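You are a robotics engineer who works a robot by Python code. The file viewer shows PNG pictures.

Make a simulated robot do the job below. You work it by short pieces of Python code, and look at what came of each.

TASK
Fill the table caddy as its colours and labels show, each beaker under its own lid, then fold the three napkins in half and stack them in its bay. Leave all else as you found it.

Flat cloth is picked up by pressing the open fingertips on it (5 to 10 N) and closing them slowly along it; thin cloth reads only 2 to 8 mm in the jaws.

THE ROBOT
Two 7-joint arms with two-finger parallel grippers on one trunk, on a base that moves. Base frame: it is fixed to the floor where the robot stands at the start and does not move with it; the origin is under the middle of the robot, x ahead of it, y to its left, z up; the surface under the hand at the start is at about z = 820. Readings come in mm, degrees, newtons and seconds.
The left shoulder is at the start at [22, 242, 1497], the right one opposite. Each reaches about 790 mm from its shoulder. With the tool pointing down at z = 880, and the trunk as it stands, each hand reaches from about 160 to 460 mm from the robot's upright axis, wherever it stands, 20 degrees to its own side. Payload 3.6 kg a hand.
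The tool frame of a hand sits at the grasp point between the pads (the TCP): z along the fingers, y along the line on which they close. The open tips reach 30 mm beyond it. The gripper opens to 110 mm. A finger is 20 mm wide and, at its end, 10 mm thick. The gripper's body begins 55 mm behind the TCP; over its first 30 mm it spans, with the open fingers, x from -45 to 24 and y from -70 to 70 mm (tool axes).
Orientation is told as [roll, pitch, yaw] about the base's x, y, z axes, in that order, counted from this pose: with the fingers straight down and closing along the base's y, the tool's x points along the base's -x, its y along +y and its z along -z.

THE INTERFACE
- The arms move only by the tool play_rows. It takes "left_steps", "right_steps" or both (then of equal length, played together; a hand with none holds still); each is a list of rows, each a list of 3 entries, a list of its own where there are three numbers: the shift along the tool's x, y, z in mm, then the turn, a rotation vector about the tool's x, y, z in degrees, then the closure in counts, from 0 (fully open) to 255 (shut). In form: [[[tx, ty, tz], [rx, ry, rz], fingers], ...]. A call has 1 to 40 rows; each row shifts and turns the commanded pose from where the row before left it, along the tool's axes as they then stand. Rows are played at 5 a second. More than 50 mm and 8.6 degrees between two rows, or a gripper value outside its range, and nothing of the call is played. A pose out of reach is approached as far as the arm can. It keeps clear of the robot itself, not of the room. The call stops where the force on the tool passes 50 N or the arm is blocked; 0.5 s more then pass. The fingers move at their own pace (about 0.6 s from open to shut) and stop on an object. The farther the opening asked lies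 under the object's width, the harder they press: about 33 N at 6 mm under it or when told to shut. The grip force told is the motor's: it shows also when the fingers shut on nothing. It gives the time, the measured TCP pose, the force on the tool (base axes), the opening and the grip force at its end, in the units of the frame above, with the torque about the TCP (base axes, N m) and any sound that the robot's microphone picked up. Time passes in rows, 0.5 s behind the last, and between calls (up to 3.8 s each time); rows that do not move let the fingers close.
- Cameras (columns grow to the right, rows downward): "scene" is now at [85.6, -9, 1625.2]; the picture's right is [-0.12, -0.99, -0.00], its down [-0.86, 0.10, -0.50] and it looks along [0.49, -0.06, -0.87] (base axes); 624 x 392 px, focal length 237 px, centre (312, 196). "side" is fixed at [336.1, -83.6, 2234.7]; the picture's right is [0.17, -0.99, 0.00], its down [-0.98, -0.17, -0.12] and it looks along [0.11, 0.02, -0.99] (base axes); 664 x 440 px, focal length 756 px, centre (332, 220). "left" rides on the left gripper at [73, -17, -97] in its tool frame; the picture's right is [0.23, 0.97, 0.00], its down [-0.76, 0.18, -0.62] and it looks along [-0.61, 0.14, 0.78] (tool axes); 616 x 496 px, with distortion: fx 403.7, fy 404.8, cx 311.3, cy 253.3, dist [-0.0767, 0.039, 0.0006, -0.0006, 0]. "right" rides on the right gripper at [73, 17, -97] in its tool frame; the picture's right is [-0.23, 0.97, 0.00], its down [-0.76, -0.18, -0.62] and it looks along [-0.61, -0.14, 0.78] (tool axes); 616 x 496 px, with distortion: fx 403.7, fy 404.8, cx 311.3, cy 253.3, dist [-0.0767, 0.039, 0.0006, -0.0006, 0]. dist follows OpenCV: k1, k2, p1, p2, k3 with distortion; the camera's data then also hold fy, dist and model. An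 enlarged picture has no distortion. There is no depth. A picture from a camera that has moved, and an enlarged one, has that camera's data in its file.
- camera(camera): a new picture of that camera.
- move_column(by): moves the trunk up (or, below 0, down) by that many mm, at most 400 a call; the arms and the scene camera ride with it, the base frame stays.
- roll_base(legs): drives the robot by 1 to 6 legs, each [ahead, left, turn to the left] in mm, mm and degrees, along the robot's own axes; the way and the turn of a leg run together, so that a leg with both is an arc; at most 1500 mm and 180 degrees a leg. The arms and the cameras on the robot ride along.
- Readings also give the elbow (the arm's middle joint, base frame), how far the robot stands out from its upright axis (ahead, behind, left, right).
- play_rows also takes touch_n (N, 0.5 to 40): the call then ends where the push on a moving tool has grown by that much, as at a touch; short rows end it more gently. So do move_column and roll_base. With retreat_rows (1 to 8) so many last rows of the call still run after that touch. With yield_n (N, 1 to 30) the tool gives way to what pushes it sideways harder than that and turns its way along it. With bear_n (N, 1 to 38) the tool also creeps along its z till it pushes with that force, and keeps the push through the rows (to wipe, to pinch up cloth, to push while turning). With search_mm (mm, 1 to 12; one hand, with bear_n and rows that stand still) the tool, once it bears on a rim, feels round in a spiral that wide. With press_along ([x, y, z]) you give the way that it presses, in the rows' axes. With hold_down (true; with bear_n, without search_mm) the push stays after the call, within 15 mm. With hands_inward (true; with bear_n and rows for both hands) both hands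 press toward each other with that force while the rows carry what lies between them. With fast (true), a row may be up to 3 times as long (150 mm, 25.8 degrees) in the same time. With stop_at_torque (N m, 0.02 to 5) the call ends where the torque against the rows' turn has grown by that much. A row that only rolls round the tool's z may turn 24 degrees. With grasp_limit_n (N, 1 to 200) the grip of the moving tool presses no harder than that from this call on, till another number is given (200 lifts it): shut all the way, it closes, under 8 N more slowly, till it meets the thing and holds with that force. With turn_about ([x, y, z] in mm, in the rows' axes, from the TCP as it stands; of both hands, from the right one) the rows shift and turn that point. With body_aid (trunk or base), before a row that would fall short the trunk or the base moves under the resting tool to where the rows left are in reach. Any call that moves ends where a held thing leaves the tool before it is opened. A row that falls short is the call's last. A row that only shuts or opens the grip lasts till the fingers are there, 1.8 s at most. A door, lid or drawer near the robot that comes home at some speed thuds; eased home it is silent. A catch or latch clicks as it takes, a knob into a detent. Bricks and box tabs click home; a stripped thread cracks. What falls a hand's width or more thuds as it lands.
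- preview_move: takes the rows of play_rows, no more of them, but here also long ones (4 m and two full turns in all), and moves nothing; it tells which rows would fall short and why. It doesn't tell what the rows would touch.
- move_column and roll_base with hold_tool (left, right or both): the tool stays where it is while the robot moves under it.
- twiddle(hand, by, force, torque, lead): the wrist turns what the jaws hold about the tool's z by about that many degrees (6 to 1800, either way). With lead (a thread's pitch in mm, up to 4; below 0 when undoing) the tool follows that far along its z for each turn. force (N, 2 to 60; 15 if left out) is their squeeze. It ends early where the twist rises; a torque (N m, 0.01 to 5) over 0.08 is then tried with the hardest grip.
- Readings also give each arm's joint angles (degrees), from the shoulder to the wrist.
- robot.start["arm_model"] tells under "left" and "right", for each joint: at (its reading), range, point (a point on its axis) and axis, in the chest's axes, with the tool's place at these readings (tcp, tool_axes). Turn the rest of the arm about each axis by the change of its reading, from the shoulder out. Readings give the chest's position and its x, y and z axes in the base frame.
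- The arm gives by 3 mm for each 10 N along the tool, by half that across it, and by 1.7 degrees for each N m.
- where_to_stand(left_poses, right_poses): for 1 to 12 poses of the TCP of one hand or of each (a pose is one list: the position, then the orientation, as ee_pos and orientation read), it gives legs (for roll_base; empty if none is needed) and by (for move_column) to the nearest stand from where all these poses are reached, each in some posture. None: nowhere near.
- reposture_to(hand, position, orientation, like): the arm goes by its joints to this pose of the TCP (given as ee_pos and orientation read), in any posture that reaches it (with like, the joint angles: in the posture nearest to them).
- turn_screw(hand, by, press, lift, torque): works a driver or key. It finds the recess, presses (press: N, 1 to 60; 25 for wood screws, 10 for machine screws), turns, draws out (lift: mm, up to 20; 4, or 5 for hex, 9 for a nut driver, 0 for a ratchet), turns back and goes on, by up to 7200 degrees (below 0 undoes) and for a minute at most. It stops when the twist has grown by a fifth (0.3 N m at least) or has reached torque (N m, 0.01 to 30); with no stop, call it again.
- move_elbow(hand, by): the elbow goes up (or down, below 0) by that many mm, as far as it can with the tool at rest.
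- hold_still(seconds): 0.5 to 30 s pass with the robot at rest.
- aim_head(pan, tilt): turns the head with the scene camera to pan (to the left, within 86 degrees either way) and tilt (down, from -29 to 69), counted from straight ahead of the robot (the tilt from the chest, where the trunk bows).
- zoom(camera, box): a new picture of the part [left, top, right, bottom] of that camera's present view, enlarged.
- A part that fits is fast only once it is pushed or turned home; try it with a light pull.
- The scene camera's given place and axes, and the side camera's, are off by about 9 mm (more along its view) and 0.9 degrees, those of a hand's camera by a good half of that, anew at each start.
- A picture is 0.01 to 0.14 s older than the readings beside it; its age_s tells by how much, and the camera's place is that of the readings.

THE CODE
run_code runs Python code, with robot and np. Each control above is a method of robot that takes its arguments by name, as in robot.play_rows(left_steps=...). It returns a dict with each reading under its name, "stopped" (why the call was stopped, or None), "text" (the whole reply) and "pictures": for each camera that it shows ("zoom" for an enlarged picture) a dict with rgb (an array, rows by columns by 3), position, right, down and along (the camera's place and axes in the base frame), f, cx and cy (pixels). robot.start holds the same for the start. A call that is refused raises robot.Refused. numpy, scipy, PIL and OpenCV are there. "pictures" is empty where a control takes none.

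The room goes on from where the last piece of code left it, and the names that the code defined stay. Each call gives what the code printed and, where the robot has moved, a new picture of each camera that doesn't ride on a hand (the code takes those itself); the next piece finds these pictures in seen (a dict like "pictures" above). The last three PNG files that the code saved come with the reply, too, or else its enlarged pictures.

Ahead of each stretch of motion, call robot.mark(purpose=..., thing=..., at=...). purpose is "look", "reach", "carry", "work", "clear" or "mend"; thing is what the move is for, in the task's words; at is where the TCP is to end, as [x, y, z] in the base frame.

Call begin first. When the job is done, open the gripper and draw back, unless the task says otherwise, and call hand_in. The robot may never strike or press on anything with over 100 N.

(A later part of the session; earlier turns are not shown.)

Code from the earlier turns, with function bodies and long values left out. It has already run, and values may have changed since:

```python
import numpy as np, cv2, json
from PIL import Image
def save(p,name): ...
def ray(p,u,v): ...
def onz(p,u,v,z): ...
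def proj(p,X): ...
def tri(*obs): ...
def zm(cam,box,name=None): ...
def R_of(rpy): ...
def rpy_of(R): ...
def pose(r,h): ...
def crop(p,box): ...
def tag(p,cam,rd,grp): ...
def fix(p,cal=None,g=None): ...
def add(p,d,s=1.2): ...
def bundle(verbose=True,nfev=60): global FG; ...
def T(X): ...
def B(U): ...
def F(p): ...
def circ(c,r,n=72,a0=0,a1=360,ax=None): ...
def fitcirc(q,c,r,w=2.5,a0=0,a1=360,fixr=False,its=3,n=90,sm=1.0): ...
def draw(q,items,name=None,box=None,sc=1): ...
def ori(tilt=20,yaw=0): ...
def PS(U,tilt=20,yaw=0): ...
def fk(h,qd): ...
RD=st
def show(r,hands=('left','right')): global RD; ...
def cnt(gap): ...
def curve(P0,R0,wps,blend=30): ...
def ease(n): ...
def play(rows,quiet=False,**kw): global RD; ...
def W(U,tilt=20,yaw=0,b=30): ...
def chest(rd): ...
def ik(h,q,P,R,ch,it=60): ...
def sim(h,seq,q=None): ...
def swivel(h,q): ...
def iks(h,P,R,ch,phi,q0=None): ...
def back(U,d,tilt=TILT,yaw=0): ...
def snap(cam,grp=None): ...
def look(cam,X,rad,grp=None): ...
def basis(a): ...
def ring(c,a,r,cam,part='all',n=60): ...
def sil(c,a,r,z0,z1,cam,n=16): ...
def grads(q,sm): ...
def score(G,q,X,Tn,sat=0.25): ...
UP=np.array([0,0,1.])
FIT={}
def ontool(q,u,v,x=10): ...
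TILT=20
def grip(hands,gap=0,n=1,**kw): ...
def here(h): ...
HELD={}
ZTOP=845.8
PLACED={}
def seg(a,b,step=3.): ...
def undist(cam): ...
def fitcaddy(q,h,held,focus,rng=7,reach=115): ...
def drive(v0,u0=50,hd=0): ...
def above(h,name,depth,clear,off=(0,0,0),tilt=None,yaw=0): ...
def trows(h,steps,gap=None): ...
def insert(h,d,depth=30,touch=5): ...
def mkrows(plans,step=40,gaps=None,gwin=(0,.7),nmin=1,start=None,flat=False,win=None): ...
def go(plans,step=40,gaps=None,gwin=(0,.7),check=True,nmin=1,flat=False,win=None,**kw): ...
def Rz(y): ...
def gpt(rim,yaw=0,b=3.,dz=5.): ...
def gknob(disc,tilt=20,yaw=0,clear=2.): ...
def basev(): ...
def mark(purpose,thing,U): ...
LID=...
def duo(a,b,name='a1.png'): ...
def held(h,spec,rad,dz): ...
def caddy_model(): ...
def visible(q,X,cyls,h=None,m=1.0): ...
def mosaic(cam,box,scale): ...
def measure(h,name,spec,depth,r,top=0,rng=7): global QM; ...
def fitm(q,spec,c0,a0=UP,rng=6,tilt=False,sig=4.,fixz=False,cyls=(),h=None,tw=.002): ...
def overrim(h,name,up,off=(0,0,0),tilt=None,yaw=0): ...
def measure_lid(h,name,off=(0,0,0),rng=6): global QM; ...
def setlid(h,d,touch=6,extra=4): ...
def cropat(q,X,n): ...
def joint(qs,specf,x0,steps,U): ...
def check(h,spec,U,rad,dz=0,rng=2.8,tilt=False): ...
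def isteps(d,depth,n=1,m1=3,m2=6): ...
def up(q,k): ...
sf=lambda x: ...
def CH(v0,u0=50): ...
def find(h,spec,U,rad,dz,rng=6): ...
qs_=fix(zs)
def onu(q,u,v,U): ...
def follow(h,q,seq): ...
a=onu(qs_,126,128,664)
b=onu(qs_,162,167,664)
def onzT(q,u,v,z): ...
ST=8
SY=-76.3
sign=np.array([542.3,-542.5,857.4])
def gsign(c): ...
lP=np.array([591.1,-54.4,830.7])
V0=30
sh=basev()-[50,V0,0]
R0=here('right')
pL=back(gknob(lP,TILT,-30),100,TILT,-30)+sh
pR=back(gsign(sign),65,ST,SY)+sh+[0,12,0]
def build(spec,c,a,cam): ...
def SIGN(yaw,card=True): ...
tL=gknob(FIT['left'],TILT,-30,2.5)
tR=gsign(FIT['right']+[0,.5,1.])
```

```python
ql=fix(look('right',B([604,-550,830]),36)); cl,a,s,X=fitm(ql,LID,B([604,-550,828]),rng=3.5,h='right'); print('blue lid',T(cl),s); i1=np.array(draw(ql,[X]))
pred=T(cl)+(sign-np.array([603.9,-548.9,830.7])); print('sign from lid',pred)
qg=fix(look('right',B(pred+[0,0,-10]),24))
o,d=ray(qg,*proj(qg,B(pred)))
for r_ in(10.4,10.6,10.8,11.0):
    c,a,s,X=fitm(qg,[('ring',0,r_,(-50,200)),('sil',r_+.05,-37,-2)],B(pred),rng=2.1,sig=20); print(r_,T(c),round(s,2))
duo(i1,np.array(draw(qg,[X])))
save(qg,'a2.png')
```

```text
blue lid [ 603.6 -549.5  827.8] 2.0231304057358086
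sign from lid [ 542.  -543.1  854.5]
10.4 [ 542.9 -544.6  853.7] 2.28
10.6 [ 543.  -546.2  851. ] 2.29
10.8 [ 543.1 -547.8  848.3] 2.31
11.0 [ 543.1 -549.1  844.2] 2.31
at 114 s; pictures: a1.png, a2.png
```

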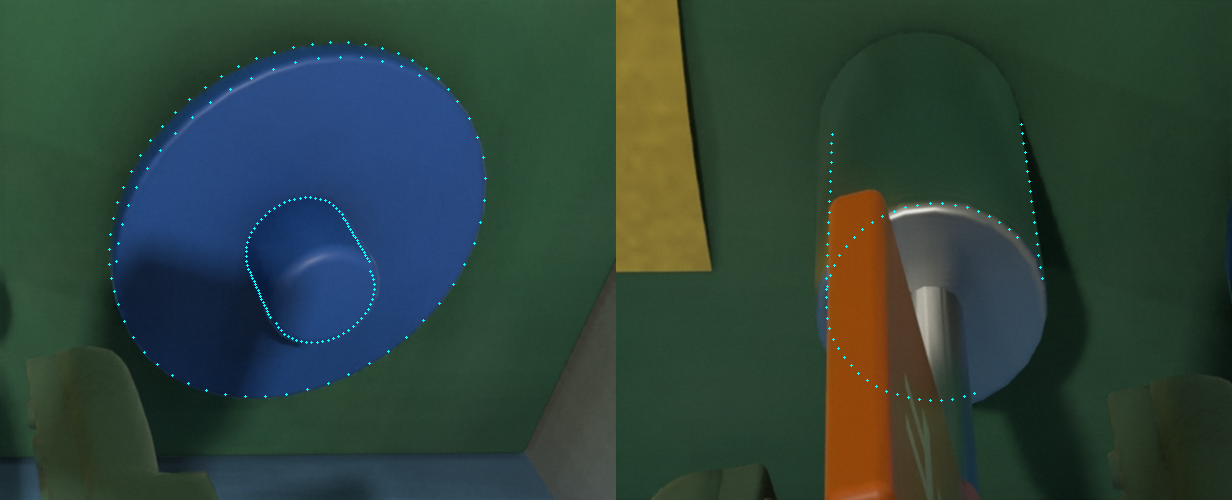

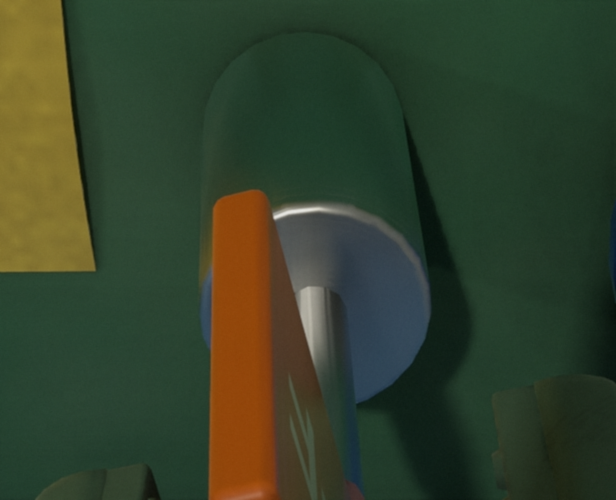

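```python
def cardocc(c,a,yaw):
    e1,e2,aa=basis(a); dv=-np.sin(np.radians(yaw))*e1+np.cos(np.radians(yaw))*e2
    return [(c+t*dv,aa,2.0,29.5,67) for t in np.arange(-26,26.1,2.6)]+[(c,aa,2.2,2,30)]
res_=[]
for r_ in(10.6,10.75,10.9,11.05,11.2):
    c,a,s,X=fitm(qg,[('ring',0,r_-.15,'far'),('ring',-.5,r_,(-80,80)),('sil',r_,-37,-2)],B(pred),rng=1.4,fixz=True,cyls=cardocc(B(pred),UP,13.7)); print(r_,T(c),round(s,2)); res_.append((s,r_,c))
s,RG,cg=max(res_,key=lambda x:x[0]); G=grads(qg,1.5)
sc=[(round(score(G,qg,*build([('ring',z,RG,'near')],cg,UP,qg['position'])),2),float(z)) for z in np.arange(-44,-34,.25)]; ZB=max(sc)[1]; print(RG,max(sc))
FOOT=[('ring',0,RG-.15,'far'),('ring',-.5,RG,(-80,80)),('sil',RG,-37,-2),('ring',ZB,RG,'near')]
draw(qg,[build(FOOT,cg,UP,qg['position'])[0]],'a1.png',sc=1.5)
P,R=pose(RD,'right'); HELD['right']=(R.T@(cg-P),R.T@UP); print(HELD['right'][0])
```

```text
10.6 [ 542.9 -543.9  854.5] 3.05
10.75 [ 542.7 -544.   854.5] 2.99
10.9 [ 542.4 -544.   854.5] 3.0
11.05 [ 542.3 -544.   854.5] 3.01
11.2 [ 542.2 -544.1  854.5] 2.99
10.6 (1.06, -39.75)
[ 5.9 -0.2 61.2]
at 114 s; pictures: a1.png
```

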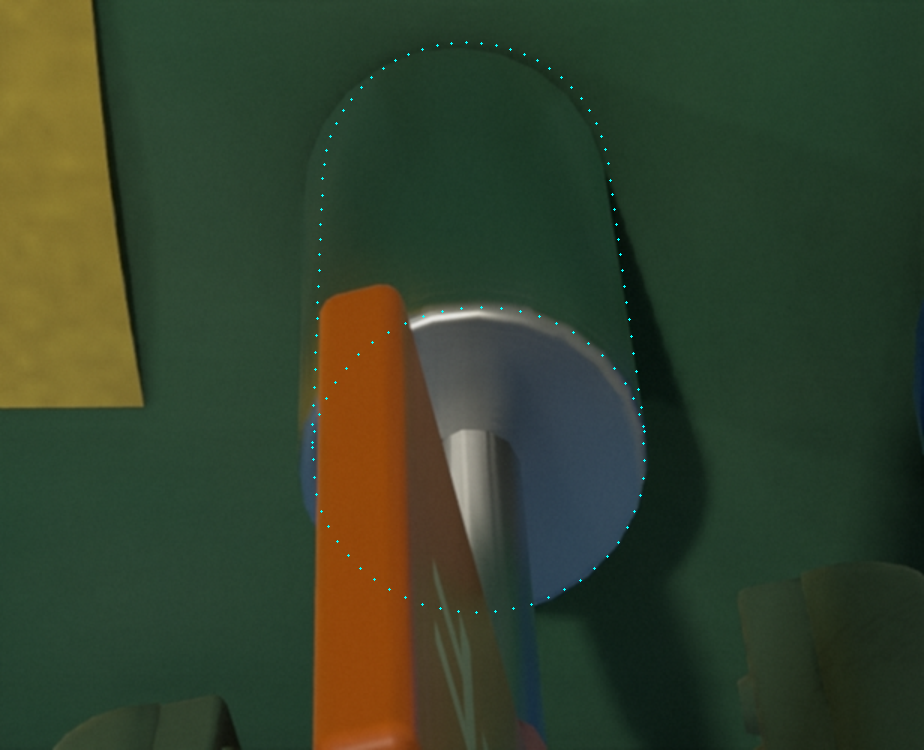

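```python
RG=11.0; cg=B([542.3,-544.0,854.5])
sc=[(round(score(G,qg,*build([('ring',z,RG,'near')],cg,UP,qg['position'])),2),float(z)) for z in np.arange(-44,-34,.25)]; ZB=max(sc)[1]; print(max(sc))
FOOT=[('ring',0,RG-.15,'far'),('ring',-.5,RG,(-80,80)),('sil',RG,-37,-2),('ring',ZB,RG,'near')]
P,R=pose(RD,'right'); HELD['right']=(R.T@(cg-P),R.T@UP); HS0=HELD['right']; print(HS0[0])
r=grip(['left','right'],0,grasp_limit_n=25)
assert 9<r['left_finger_gap']<18 and r['right_finger_gap']<7
V0=280; sh=np.array([50,V0,0])-basev(); L0,R0=here('left'),here('right')
mark('carry','purple lid and sign',[566,318,975])
go({'left':[W(L0+[-4,3,80],TILT,-28,40),W(np.array([566,316,975])-sh,TILT)],'right':[W(R0+[0,4,50],ST,SY,25),W([499,basev()[1]-415,975],ST,-90)]},step=35)
drive(V0)
P,R=pose(RD,'right'); c0=P+R@HS0[0]; qg2=fix(look('right',c0+[0,0,-12],26)); c,a,s,X=fitm(qg2,FOOT,c0,R@HS0[1],rng=2.8,sig=1.,cyls=cardocc(c0,UP,0)); print('sign in tool',R.T@(c-P),s)
i2=np.array(draw(qg2,[X]))
t=overrim('left','P',22,(2,-3,2))
mark('carry','purple lid',t)
go({'left':[W(t,TILT)]},step=20)
d=measure_lid('left','P'); Image.fromarray(i2).save('a3.png')
```

```text
(1.36, -37.75)
[ 5.9 -0.7 61.2]
t 116.2 stopped: None | base [49.3 36.8] 0.2 | chest [  76.    37.  1277.8] [0.077, 0.0161, 0.9969] | out [570.0, 320.0, 310.0, 620.0]
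  left tcp [584.8 -48.4 866. ] rpy [ -0.1 -20.  -30. ] F [-0.2  0.   0.3] gap 14.3 grip 23.2 elbow [ 322.5  183.9 1084. ] q [ 51 -14 -54  47  46 -81  41]
  right tcp [ 542.5 -541.6  916.1] rpy [  0.   -8.2 -76.4] F [ 0.5 -1.2  1.6] gap 3.6 grip 33.0 elbow [ 262.  -423.6 1126.1] q [  45   47  -22   52   74 -104   95]
   > left joints allow a turn about the tool's z of: [220.0, -80.0]
   > right joints allow a turn about the tool's z of: [80.0, -260.0]
t 119.0 stopped: None | base [49.3 36.8] 0.2 | chest [  76.1   37.  1278.2] [0.0768, 0.0161, 0.9969] | out [540.0, 320.0, 300.0, 560.0]
  left tcp [564.7  72.1 975.6] rpy [  0.  -20.2   0.1] F [ 0.   0.  -0.3] gap 14.3 grip 22.9 elbow [ 296.   243.8 1040. ] q [  40   -4  -36   88   54 -130   84]
  right tcp [ 498.4 -378.6  975.1] rpy [  0.1  -8.  -90. ] F [-0.5  0.  -1. ] gap 3.6 grip 33.1 elbow [ 225.9 -443.7 1122.9] q [  37   53  -30   97  100 -131  160]
   > left joints allow a turn about the tool's z of: [270.0, -60.0]
   > right joints allow a turn about the tool's z of: [10.0, -340.0]
t 121.2 stopped: None | base [ 52.8 284.3] 0.4 | chest [  76.4  287.3 1278.1] [0.0767, 0.0167, 0.9969] | out [540.0, 320.0, 300.0, 560.0]
  left tcp [565.1 321.8 975.5] rpy [  0.  -20.1   0.1] F [-0.1  0.2 -0.3] gap 14.3 grip 23.1 elbow [ 296.1  493.  1039.8] q [  40   -4  -36   88   54 -130   84]
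  right tcp [ 498.7 -128.8  975.3] rpy [  0.1  -8.  -90.1] F [-0.4  0.3 -0.8] gap 3.6 grip 33.2 elbow [ 225.9 -194.3 1123.1] q [  37   53  -30   97  100 -131  160]
sign in tool [ 6.6  0.8 61.2] 2.6150234866368365
t 122.7 stopped: None | base [ 52.8 283.8] 0.4 | chest [  76.4  286.  1278.2] [0.0768, 0.0161, 0.9969] | out [540.0, 320.0, 300.0, 560.0]
  left tcp [568.1 318.4 956.2] rpy [  0.  -20.2   0.1] F [-0.2  0.  -0.2] gap 14.3 grip 23.4 elbow [ 295.8  497.1 1038. ] q [  40   -2  -38   86   51 -124   82]
   > left joints allow a turn about the tool's z of: [270.0, -60.0]
left lid 2.59 in tool [ 1.4 -0.4 37.6] lean [ 0.1 -0.2] | socket 3.03 [577.8 319.1 848.3] [-0.2  0.8  0.2] | rim 2.48 [577.5 318.6 900.3] lean [ 1.  -0.1] | lid top->rim [ -2.3   0.6 -20.1]
at 123 s; pictures: scene, side, a1.png, a2.png, a3.png
```

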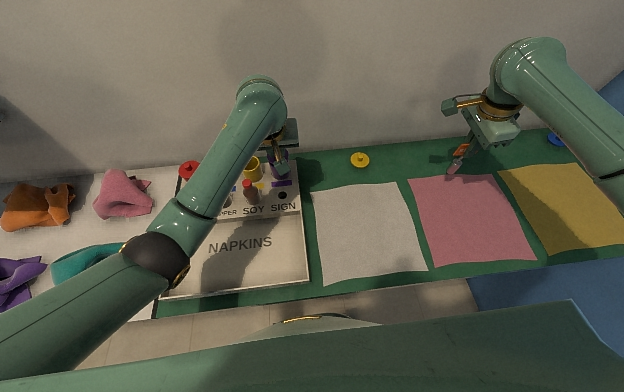

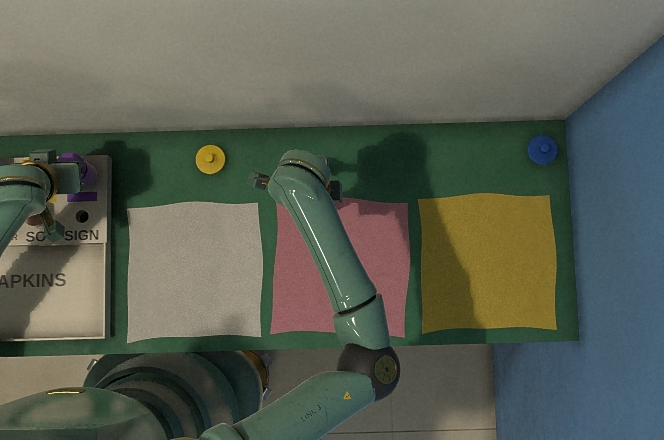

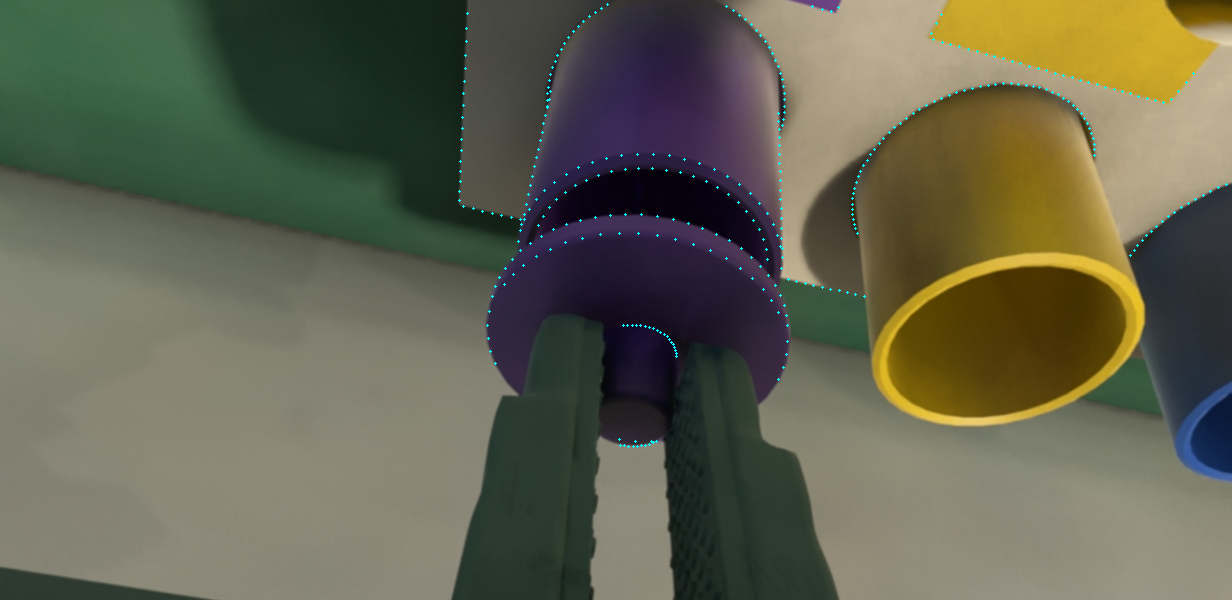

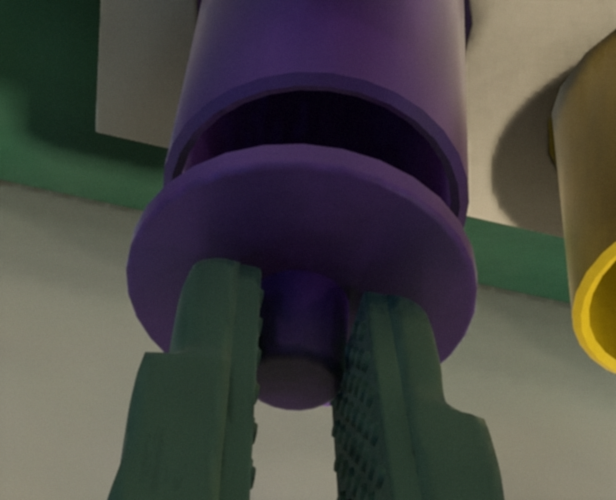

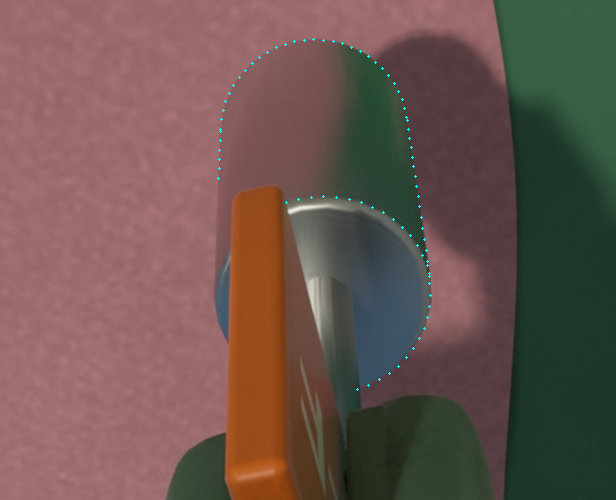

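```python
mark('work','purple lid',here('left')+[-1.4,.5,-17])
setlid('left',np.array([-1.4,.5,-21.]),touch=13,extra=9)
P,R=pose(RD,'left'); save(fix(look('left',P+R@HELD['left'][0],40)),'a1.png')
```

```text
t 125.2 stopped: stopped in row 9 (left hand): the force on the tool changed by as much as was asked; the commanded pose now lies on the row's line, as far along as the tool got | base [ 52.8 283.9] 0.4 | chest [  76.   286.1 1278.1] [0.0765, 0.0161, 0.9969] | out [540.0, 320.0, 300.0, 560.0]
  left tcp [567.4 319.  939. ] rpy [  0.  -20.3   0.1] F [0.4 0.  1.5] gap 14.3 grip 23.2 elbow [ 291.8  502.1 1035.1] q [  40   -2  -40   84   49 -119   81]
   > left joints allow a turn about the tool's z of: [270.0, -60.0]
   > stopped in row 9 (left hand): the force on the tool changed by as much as was asked; the commanded pose now lies on the row's line, as far along as the tool got
lid top over rim 3.8 side shift [0.7 0.2] torque [ -6.6 -80.4  10. ]
at 125 s; pictures: scene, side, a1.png
```

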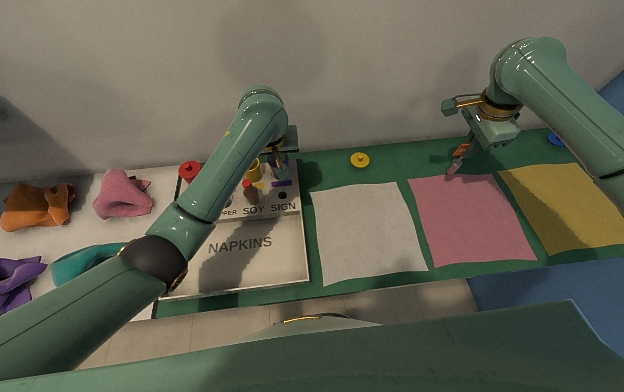

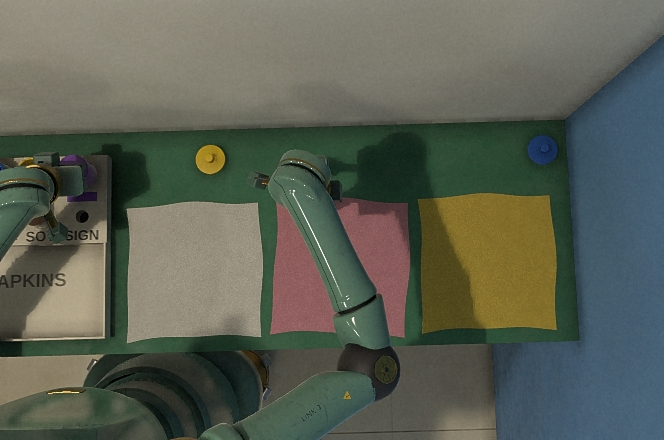

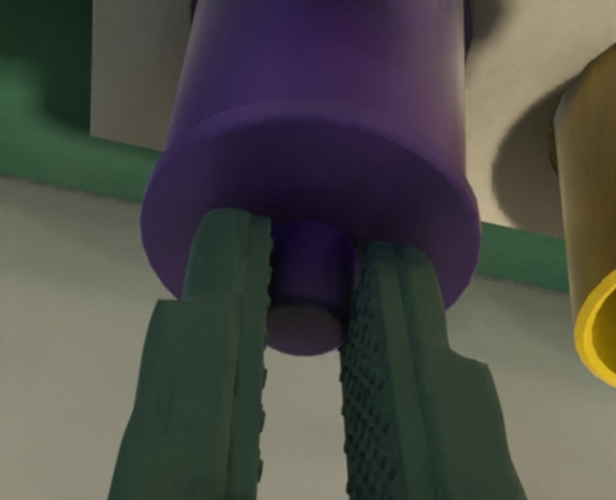

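```python
L0=here('left'); tgt=[505,basev()[1]-55,980]
mark('clear','purple lid',tgt)
grip(['left'],30,quiet=True); print('gap',RD['left_finger_gap']); PLACED['P']=(25.3,901)
go({'left':[W(back(L0,42,TILT),TILT,0,18),W(tgt,TILT,-25)]},step=35,gaps={'left':34},gwin=(.5,.9))
print(here('left'),T(RD['left_elbow']))
mark('carry','sign',[499,323,975])
drive(basev()[1]+323-here('right')[1])
HELD['right']=(np.array([6.5,.5,61.2]),HS0[1])
tr=above('right','sign',40.7,8,(-1,-2,-1),ST,-90); print(tr)
go({'right':[W(tr,ST,-90)]},step=12)
def measure_sign():
    global QM
    P,R=pose(RD,'right'); c0=P+R@HELD['right'][0]; a0=R@HELD['right'][1]; q=QM=fix(undist('right'))
    qg2=fix(look('right',c0+[0,0,-20],30)); c,a,s,X=fitm(qg2,FOOT,c0,a0,rng=1.4,sig=.7,cyls=cardocc(c0,UP,0))
    cs,n,s2,Y,rot=fitcaddy(q,'right',[(c,a,11,-40.7,0)]+cardocc(c,a,0),'sign',7,reach=130)
    d=T(cs-(c-40.7*a)); print('sign %.2f'%s,R.T@(c-P),'caddy %.2f'%s2,len(Y),T(cs),rot,'foot->socket',d,'lean',np.degrees(T(a-n)[:2]))
    draw(q,[X,Y],'a1.png'); draw(qg2,[X,circ(cs,12.25,40)[0]],'a2.png'); return d
dr=measure_sign()
```

```text
gap 30.3
t 127.8 stopped: None | base [ 52.8 283.9] 0.4 | chest [  76.3  285.9 1278.6] [0.0766, 0.0159, 0.9969] | out [510.0, 320.0, 300.0, 560.0]
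  left tcp [504.3 228.  980.4] rpy [  0.1 -19.9 -25. ] F [-0.1  0.2  0.2] gap 33.3 grip 0.0 elbow [ 283.4  461.8 1036.2] q [  39   -9  -46   92   58 -129   72]
   > left joints allow a turn about the tool's z of: [260.0, -20.0]
[504.3 228.  980.4] [ 283.4  461.8 1036.2]
t 131.2 stopped: None | base [ 50.9 725.6] -0.7 | chest [  78.4  727.2 1278.6] [0.0768, 0.0147, 0.9969] | out [510.0, 320.0, 300.0, 560.0]
  left tcp [506.2 663.8 980.7] rpy [  0.  -19.9 -25.8] F [-0.2 -0.1  0. ] gap 33.3 grip 0.0 elbow [ 288.4  900.1 1036. ] q [  39   -9  -45   92   58 -129   72]
  right tcp [494.7 305.3 974.8] rpy [  0.1  -8.  -90.9] F [-0.2  0.5 -1.1] gap 3.6 grip 32.7 elbow [ 221.4  244.  1123. ] q [  37   53  -30   97  100 -131  160]
[497.7 321.7 955. ]
t 132.2 stopped: None | base [ 50.8 725.5] -0.7 | chest [  78.4  727.4 1278.6] [0.0768, 0.0149, 0.9969] | out [510.0, 320.0, 300.0, 550.0]
  right tcp [497.8 321.6 955.6] rpy [  0.   -8.  -89.9] F [-0.4  0.2 -1.1] gap 3.6 grip 32.6 elbow [ 224.8  254.5 1111.1] q [  36   50  -31   96   96 -129  159]
   > right joints allow a turn about the tool's z of: [10.0, -330.0]
sign 2.96 [ 6.8  0.8 61.4] caddy 2.84 145 [497.8 315.8 846.4] [ 0.4  1.1 -0. ] foot->socket [-0.7 -4.  -6.7] lean [-1.1  0.4]
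at 132 s; pictures: scene, side, a1.png, a2.png
```

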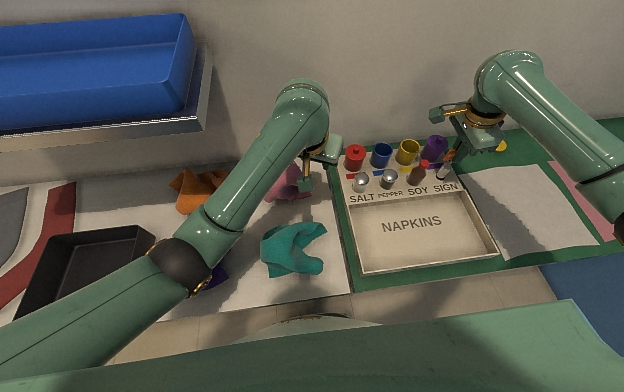

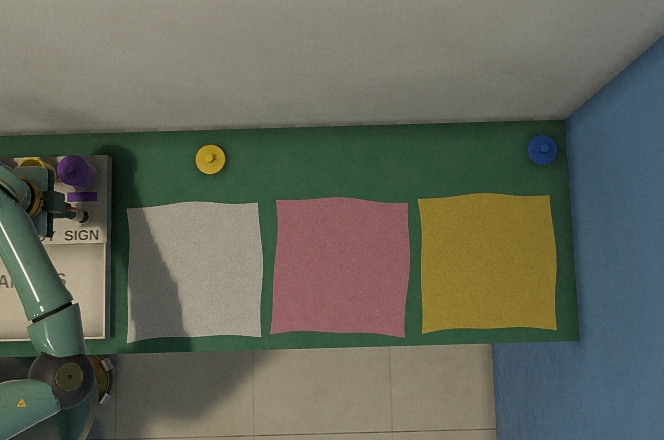

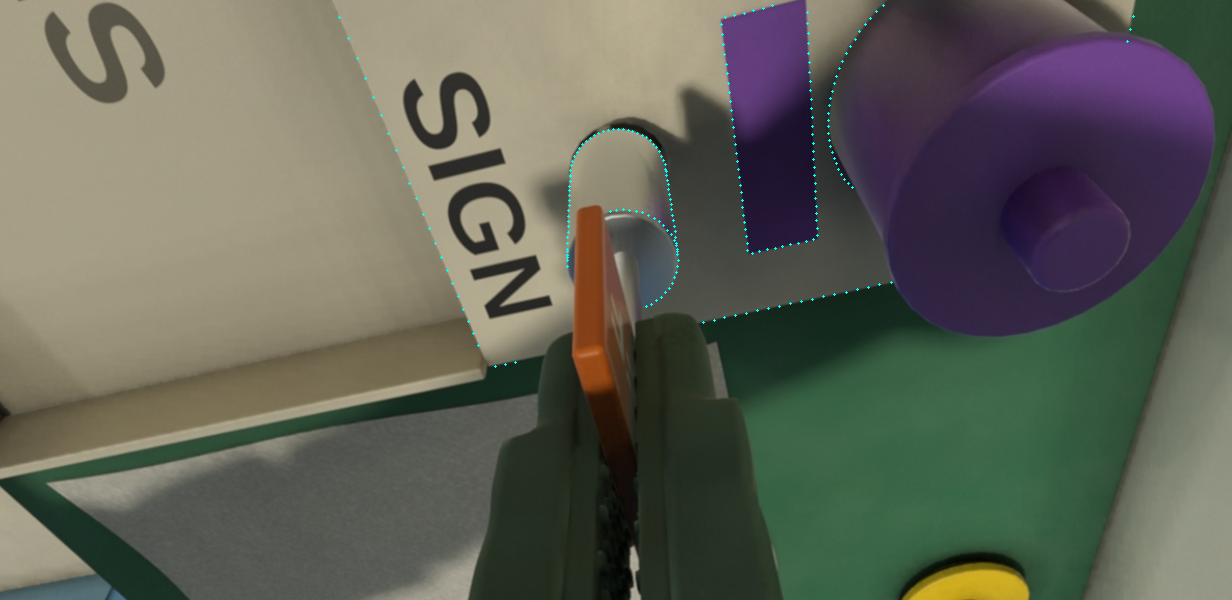

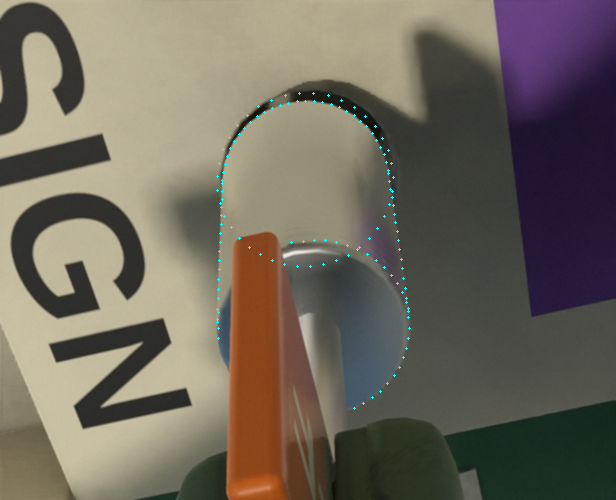

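```python
qs2=fix(look('side',B([499,325,865]),40))
cs2,r2,e2=fitcirc(qs2,B([499.2,321.6,ZTOP]),12.25,w=1.2,a0=190,a1=350,fixr=True); print('socket',T(cs2),e2)
zf=ZTOP-dr[2]+40.7
c,a,s,X=fitm(qs2,[('ring',-.5,RG,(-100,100)),('sil',RG,-37,-2),('ring',ZB,RG,'near')],B([499.9,325.6,zf]),rng=3.5,fixz=True); print('foot',T(c),s,'foot->socket',T(cs2-c)[:2])
draw(crop(qs2,[182,70,482,370]),[X,circ(cs2,12.25,30)[0]],'a1.png',sc=3)
```

```text
socket [499.2 321.6 845.8] 0.0748717130442987
foot [499.9 326.4 893.2] 2.549237443240507 foot->socket [-0.7 -4.8]
at 132 s; pictures: a1.png
```

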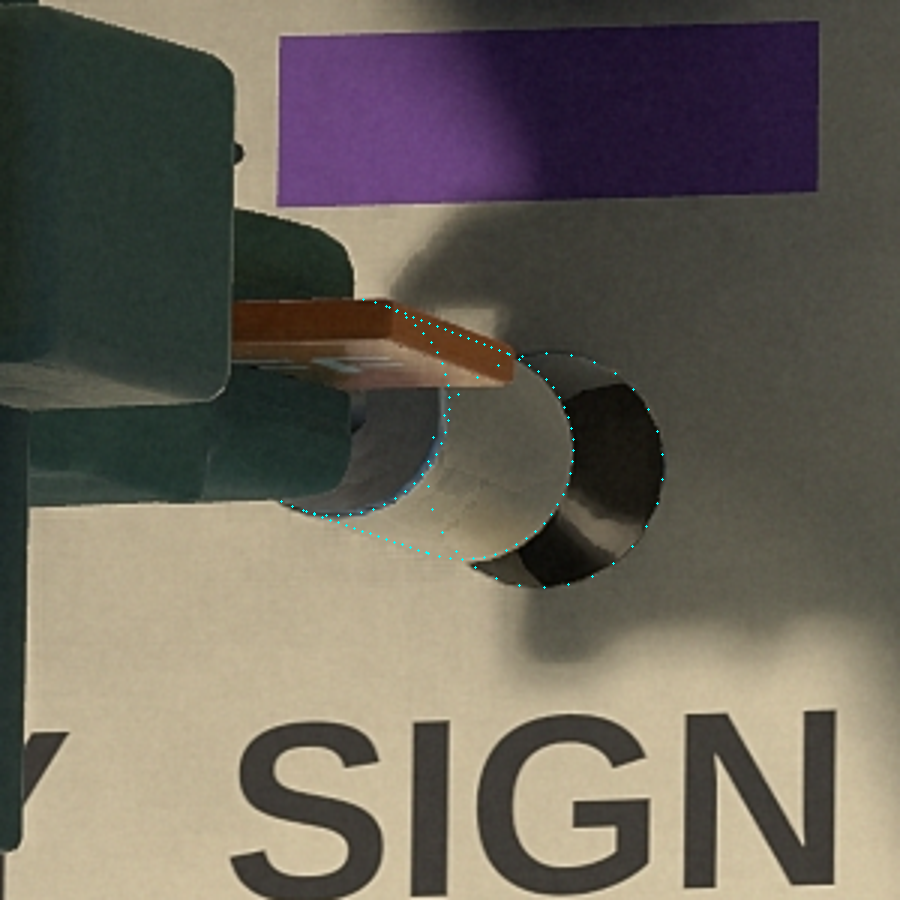

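```python
d=np.array([-0.7,-4.5,-7.6]); mark('carry','sign',here('right')+d+[0,0,-23])
s=insert('right',d,depth=28,touch=6); print('torque',T(RD['right_torque'])*1000)
duo(snap('right')['rgb'][:440],look('side',B([499,325,865]),40)['rgb'])
```

```text
t 135.3 stopped: stopped in row 11 (right hand): the force on the tool changed by as much as was asked; the commanded pose now lies on the row's line, as far along as the tool got | base [ 50.8 725.5] -0.7 | chest [  78.2  727.6 1278.6] [0.0767, 0.015, 0.9969] | out [510.0, 320.0, 300.0, 540.0]
  right tcp [497.  316.5 922.7] rpy [  0.   -8.  -89.9] F [-0.8  0.5  0.2] gap 3.6 grip 32.5 elbow [ 219.   260.8 1098.2] q [  33   48  -30   93   89 -123  152]
   > right joints allow a turn about the tool's z of: [20.0, -320.0]
   > stopped in row 11 (right hand): the force on the tool changed by as much as was asked; the commanded pose now lies on the row's line, as far along as the tool got
sunk below the rim by 25.3 side shift [-0.  -0.6]
torque [-41.2  -1.6   0. ]
at 135 s; pictures: scene, side, a1.png
```

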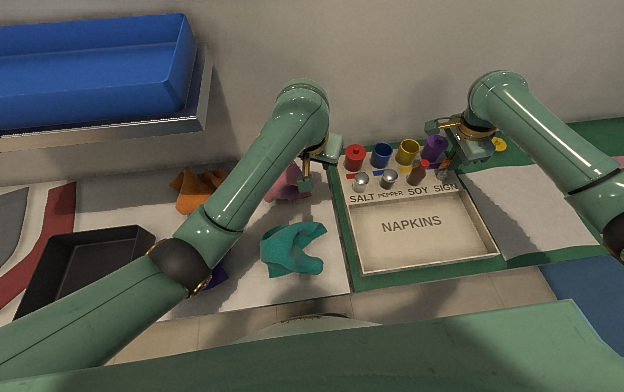

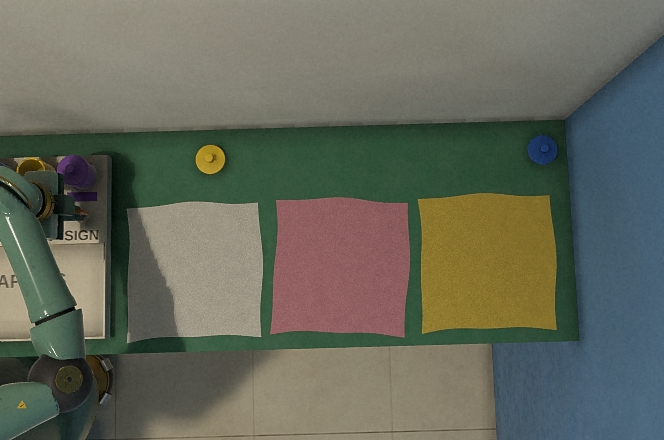

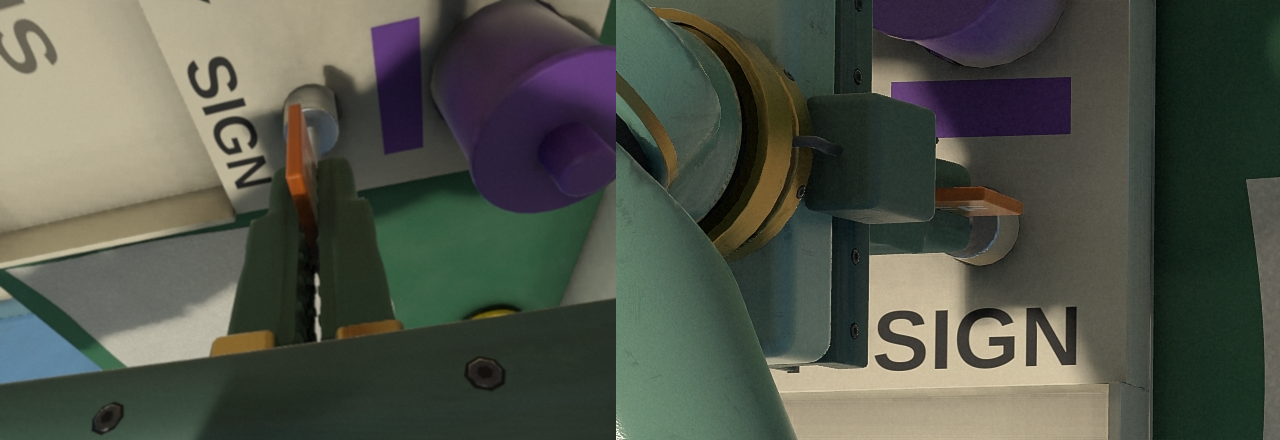

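```python
R0=here('right'); mark('clear','sign',back(R0,55,ST,-90))
grip(['right'],24,quiet=True); print('gap',RD['right_finger_gap']); PLACED['sign']=(10.6,864)
BT,BY=25,-52
lB=np.array([603.7,-549.3,828.3]); lY=np.array([604.0,83.7,830.7]); V0=20; sh=basev()-[50,V0,0]
pR=back(gknob(lB,BT,BY),110,BT,BY)+sh+[0,5,0]
mark('reach','yellow and blue lids',pR-sh)
go({'right':[W(back(R0,58,ST,-90),ST,-90,14),W([505,262,978],ST+4,-82,30),W(pR,BT,BY)]},step=38,gaps={'right':34},gwin=(.4,.9))
drive(V0)
pL=back(gknob(lY+[2,0,1]),75,TILT)
go({'left':[W(pL,TILT)]},step=40)
print('swivel',[swivel(h,RD[h+'_joint angles']) for h in('left','right')])
duo(find('left',LID,lY,36,3),find('right',LID,lB,36,3))
```

```text
gap 24.7
t 138.3 stopped: None | base [ 50.8 725.5] -0.7 | chest [  78.3  727.7 1279.4] [0.0762, 0.0148, 0.997] | out [570.0, 320.0, 300.0, 550.0]
  right tcp [568.1 206.  961.2] rpy [  0.  -25.  -52.3] F [-0.4  0.2  0.5] gap 34.7 grip 0.0 elbow [ 230.2  251.3 1120. ] q [  38   51  -28   80   66 -101   92]
   > right joints allow a turn about the tool's z of: [190.0, -270.0]
t 143.1 stopped: None | base [54.  45.8] -0.4 | chest [  78.9   43.8 1279.4] [0.0763, 0.014, 0.997] | out [570.0, 320.0, 300.0, 550.0]
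  left tcp [507.  -18.5 981. ] rpy [  0.  -19.9 -25.6] F [ 0.  -0.3  0.1] gap 33.3 grip 0.0 elbow [ 288.8  218.7 1037. ] q [  39   -9  -46   92   58 -129   72]
  right tcp [ 570.7 -475.6  960.8] rpy [  0.1 -25.  -52.2] F [-0.4  0.3  0.1] gap 34.7 grip 0.0 elbow [ 231.8 -430.7 1119.9] q [  38   51  -28   80   66 -101   92]
t 145.1 stopped: None | base [54.  46.1] -0.4 | chest [  79.2   45.5 1279.3] [0.0762, 0.0151, 0.997] | out [570.0, 320.0, 300.0, 550.0]
  left tcp [571.7  84.  935.6] rpy [ -0.2 -19.8  -0.1] F [-0.  -0.1  0.1] gap 33.3 grip 0.0 elbow [ 293.8  262.5 1033. ] q [  38   -1  -38   85   48 -119   79]
   > left joints allow a turn about the tool's z of: [270.0, -60.0]
swivel [np.float64(22.653481690218882), np.float64(57.80053423374445)]
left [605.8  82.5 831.7] score 2.69
right [ 602.8 -547.5  830.1] score 2.21
at 145 s; pictures: scene, side, a1.png
```

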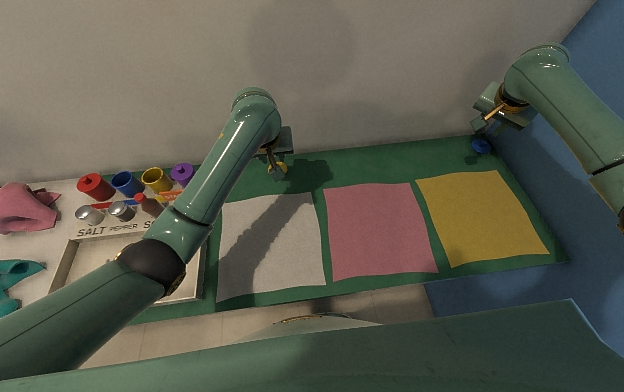

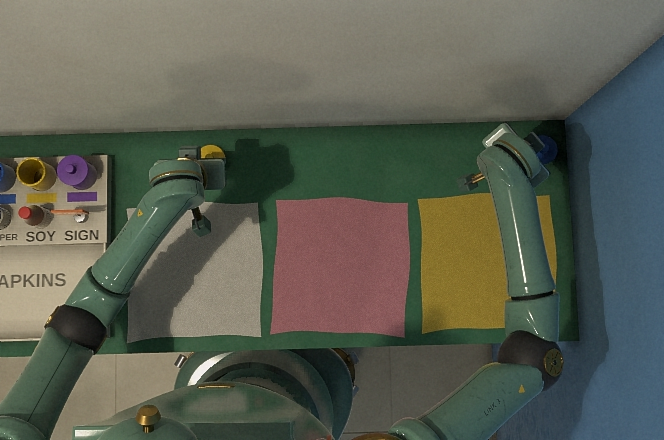

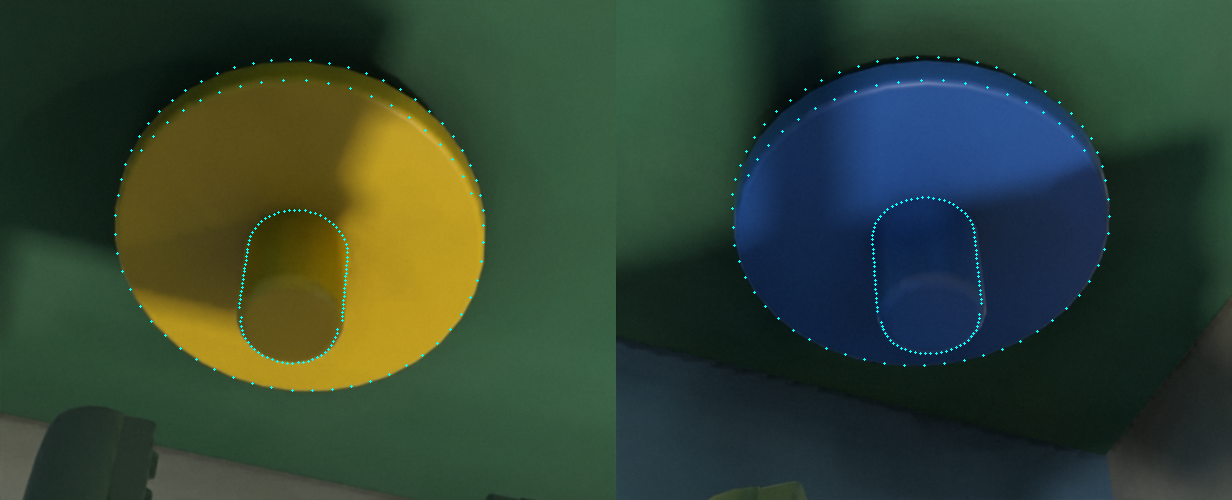

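```python
FIT['right']=np.array([603.6,-548.7,828.6])
tL=gknob(FIT['left'],TILT,0,2.2); tR=gknob(FIT['right'],BT,BY,2.2)+Rz(BY)@[1.,0,0]
mark('reach','yellow and blue lids',tR)
go({'left':[W(back(tL,40,TILT),TILT,0,15),W(tL,TILT)],'right':[W(back(tR,50,BT,BY),BT,BY,15),W(tR,BT,BY)]},step=22)
duo(check('left',LID,FIT['left'],36,3),check('right',LID,FIT['right'],36,3))
```

```text
t 147.1 stopped: None | base [54.  46.1] -0.4 | chest [  79.    45.3 1279.9] [0.0759, 0.0151, 0.997] | out [600.0, 320.0, 310.0, 620.0]
  left tcp [596.7  82.6 865.8] rpy [  0.3 -20.3  -0.2] F [-0.  -0.1  0.3] gap 33.3 grip 0.1 elbow [ 305.5  264.2 1043. ] q [ 42   0 -45  68  41 -96  71]
  right tcp [ 597.1 -540.   862.7] rpy [ -0.1 -25.  -52. ] F [-0.5  0.2  0.4] gap 34.7 grip 0.0 elbow [ 284.1 -386.3 1114.1] q [ 48  40 -31  40  52 -69  64]
   > left joints allow a turn about the tool's z of: [260.0, -90.0]
   > right joints allow a turn about the tool's z of: [120.0, -240.0]
left [606.4  83.1 830.9] score 2.55 in tool [ 3.   0.4 36.1] lean [0. 0.]
right [ 604.2 -548.6  827.7] score 2.10 in tool [ 4.6  0.4 36.4] lean [0. 0.]
at 147 s; pictures: scene, side, a1.png
```

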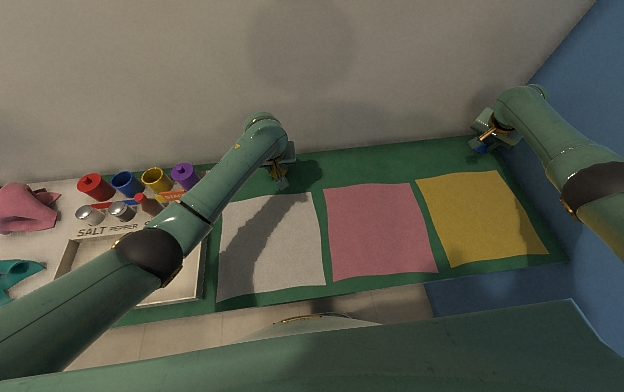

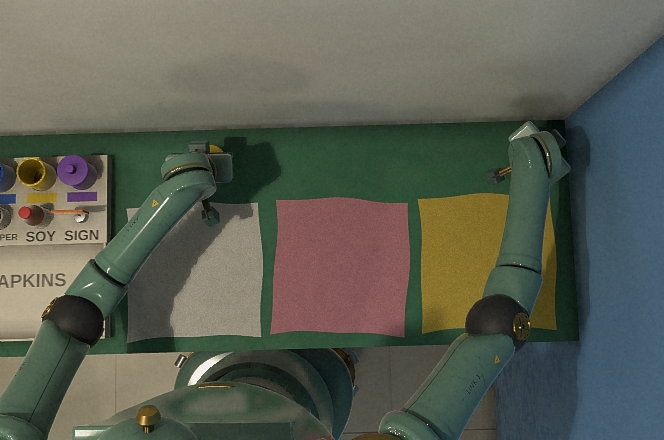

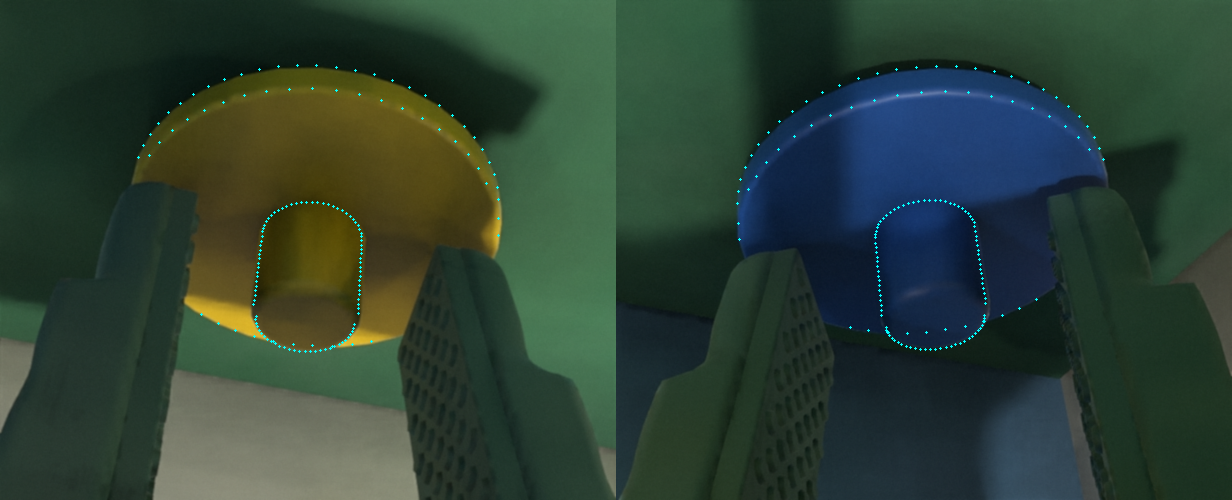

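```python
r=grip(['left','right'],0,grasp_limit_n=25)
assert 9<r['left_finger_gap']<18 and 9<r['right_finger_gap']<18
H0={h:HELD[h] for h in HELD}
V0=390; sh=np.array([50,V0,0])-basev(); L0,R0=here('left'),here('right')
mark('carry','yellow and blue lids',[567,395,985])
go({'left':[W(L0+[-4,0,70],TILT,0,40),W(np.array([567,395,984])-sh,TILT)],'right':[W(R0+[-12,16,65],BT,BY,40),W(np.array([565,205,985])-sh,BT)]},step=46,win={'left':(0,.7)})
drive(V0)
t=overrim('left','Y',22,(1,-3,2))
mark('carry','yellow lid',t)
go({'left':[W(t,TILT)]},step=20)
d=measure_lid('left','Y')
```

```text
t 148.8 stopped: None | base [54.  46.1] -0.4 | chest [  78.9   45.4 1279.9] [0.0758, 0.0151, 0.997] | out [600.0, 320.0, 310.0, 620.0]
  left tcp [596.3  82.2 865.5] rpy [  0.3 -20.2  -0.2] F [-0.1  0.   0.1] gap 14.3 grip 25.4 elbow [ 305.2  263.3 1043. ] q [ 42   0 -45  68  41 -97  71]
  right tcp [ 597.  -540.5  862.5] rpy [ -0.1 -25.  -52. ] F [-0.4  0.3  1.8] gap 13.9 grip 24.1 elbow [ 284.2 -385.2 1113.9] q [ 48  40 -31  40  52 -69  63]
   > left joints allow a turn about the tool's z of: [260.0, -90.0]
   > right joints allow a turn about the tool's z of: [120.0, -240.0]
t 151.8 stopped: None | base [54.  46.1] -0.4 | chest [  79.    45.3 1279.6] [0.0761, 0.015, 0.997] | out [540.0, 320.0, 300.0, 450.0]
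  left tcp [571.5  51.4 984.1] rpy [  0.  -20.    0.3] F [-0.1  0.  -0.3] gap 14.3 grip 25.3 elbow [ 305.9  227.1 1050. ] q [  42   -8  -36   85   51 -130   85]
  right tcp [ 568.4 -138.8  984.7] rpy [  0.  -25.    0.1] F [-0.3 -0.5 -0.1] gap 13.9 grip 24.3 elbow [ 290.8 -333.5 1074. ] q [  44   30  -45  105   69 -114   83]
   > left joints allow a turn about the tool's z of: [270.0, -40.0]
   > right joints allow a turn about the tool's z of: [130.0, -260.0]
t 154.3 stopped: None | base [ 45.7 384.3] -0.2 | chest [  73.9  383.5 1279.7] [0.0759, 0.0149, 0.997] | out [540.0, 320.0, 300.0, 460.0]
  left tcp [566.4 392.7 984.4] rpy [  0.  -20.    0.6] F [-0.2  0.  -0.3] gap 14.3 grip 24.6 elbow [ 299.1  566.7 1050. ] q [  42   -8  -36   85   51 -130   85]
  right tcp [564.3 202.1 984.9] rpy [  0.  -25.    0.4] F [-0.7 -0.5  0.3] gap 13.9 grip 24.4 elbow [ 287.3    6.4 1074. ] q [  44   30  -45  105   69 -114   83]
t 155.7 stopped: None | base [ 45.8 383.9] -0.2 | chest [  74.1  384.  1279.7] [0.076, 0.0156, 0.997] | out [540.0, 320.0, 300.0, 450.0]
  left tcp [567.7 396.4 955.9] rpy [  0.  -20.    0.1] F [ 0.   0.  -0.2] gap 14.3 grip 24.8 elbow [ 296.6  578.6 1044. ] q [  41   -5  -39   82   49 -122   82]
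   > left joints allow a turn about the tool's z of: [270.0, -50.0]
left lid 2.53 in tool [ 2.7 -0.3 36.2] lean [ 1.5 -0. ] | socket 2.93 [578.2 395.8 847.5] [0.1 0.6 0.4] | rim 2.51 [577.4 395.4 901.2] lean [ 0.4 -0.3] | lid top->rim [ -0.1  -0.8 -19.8]
at 156 s; pictures: scene, side, a1.png, a2.png
```

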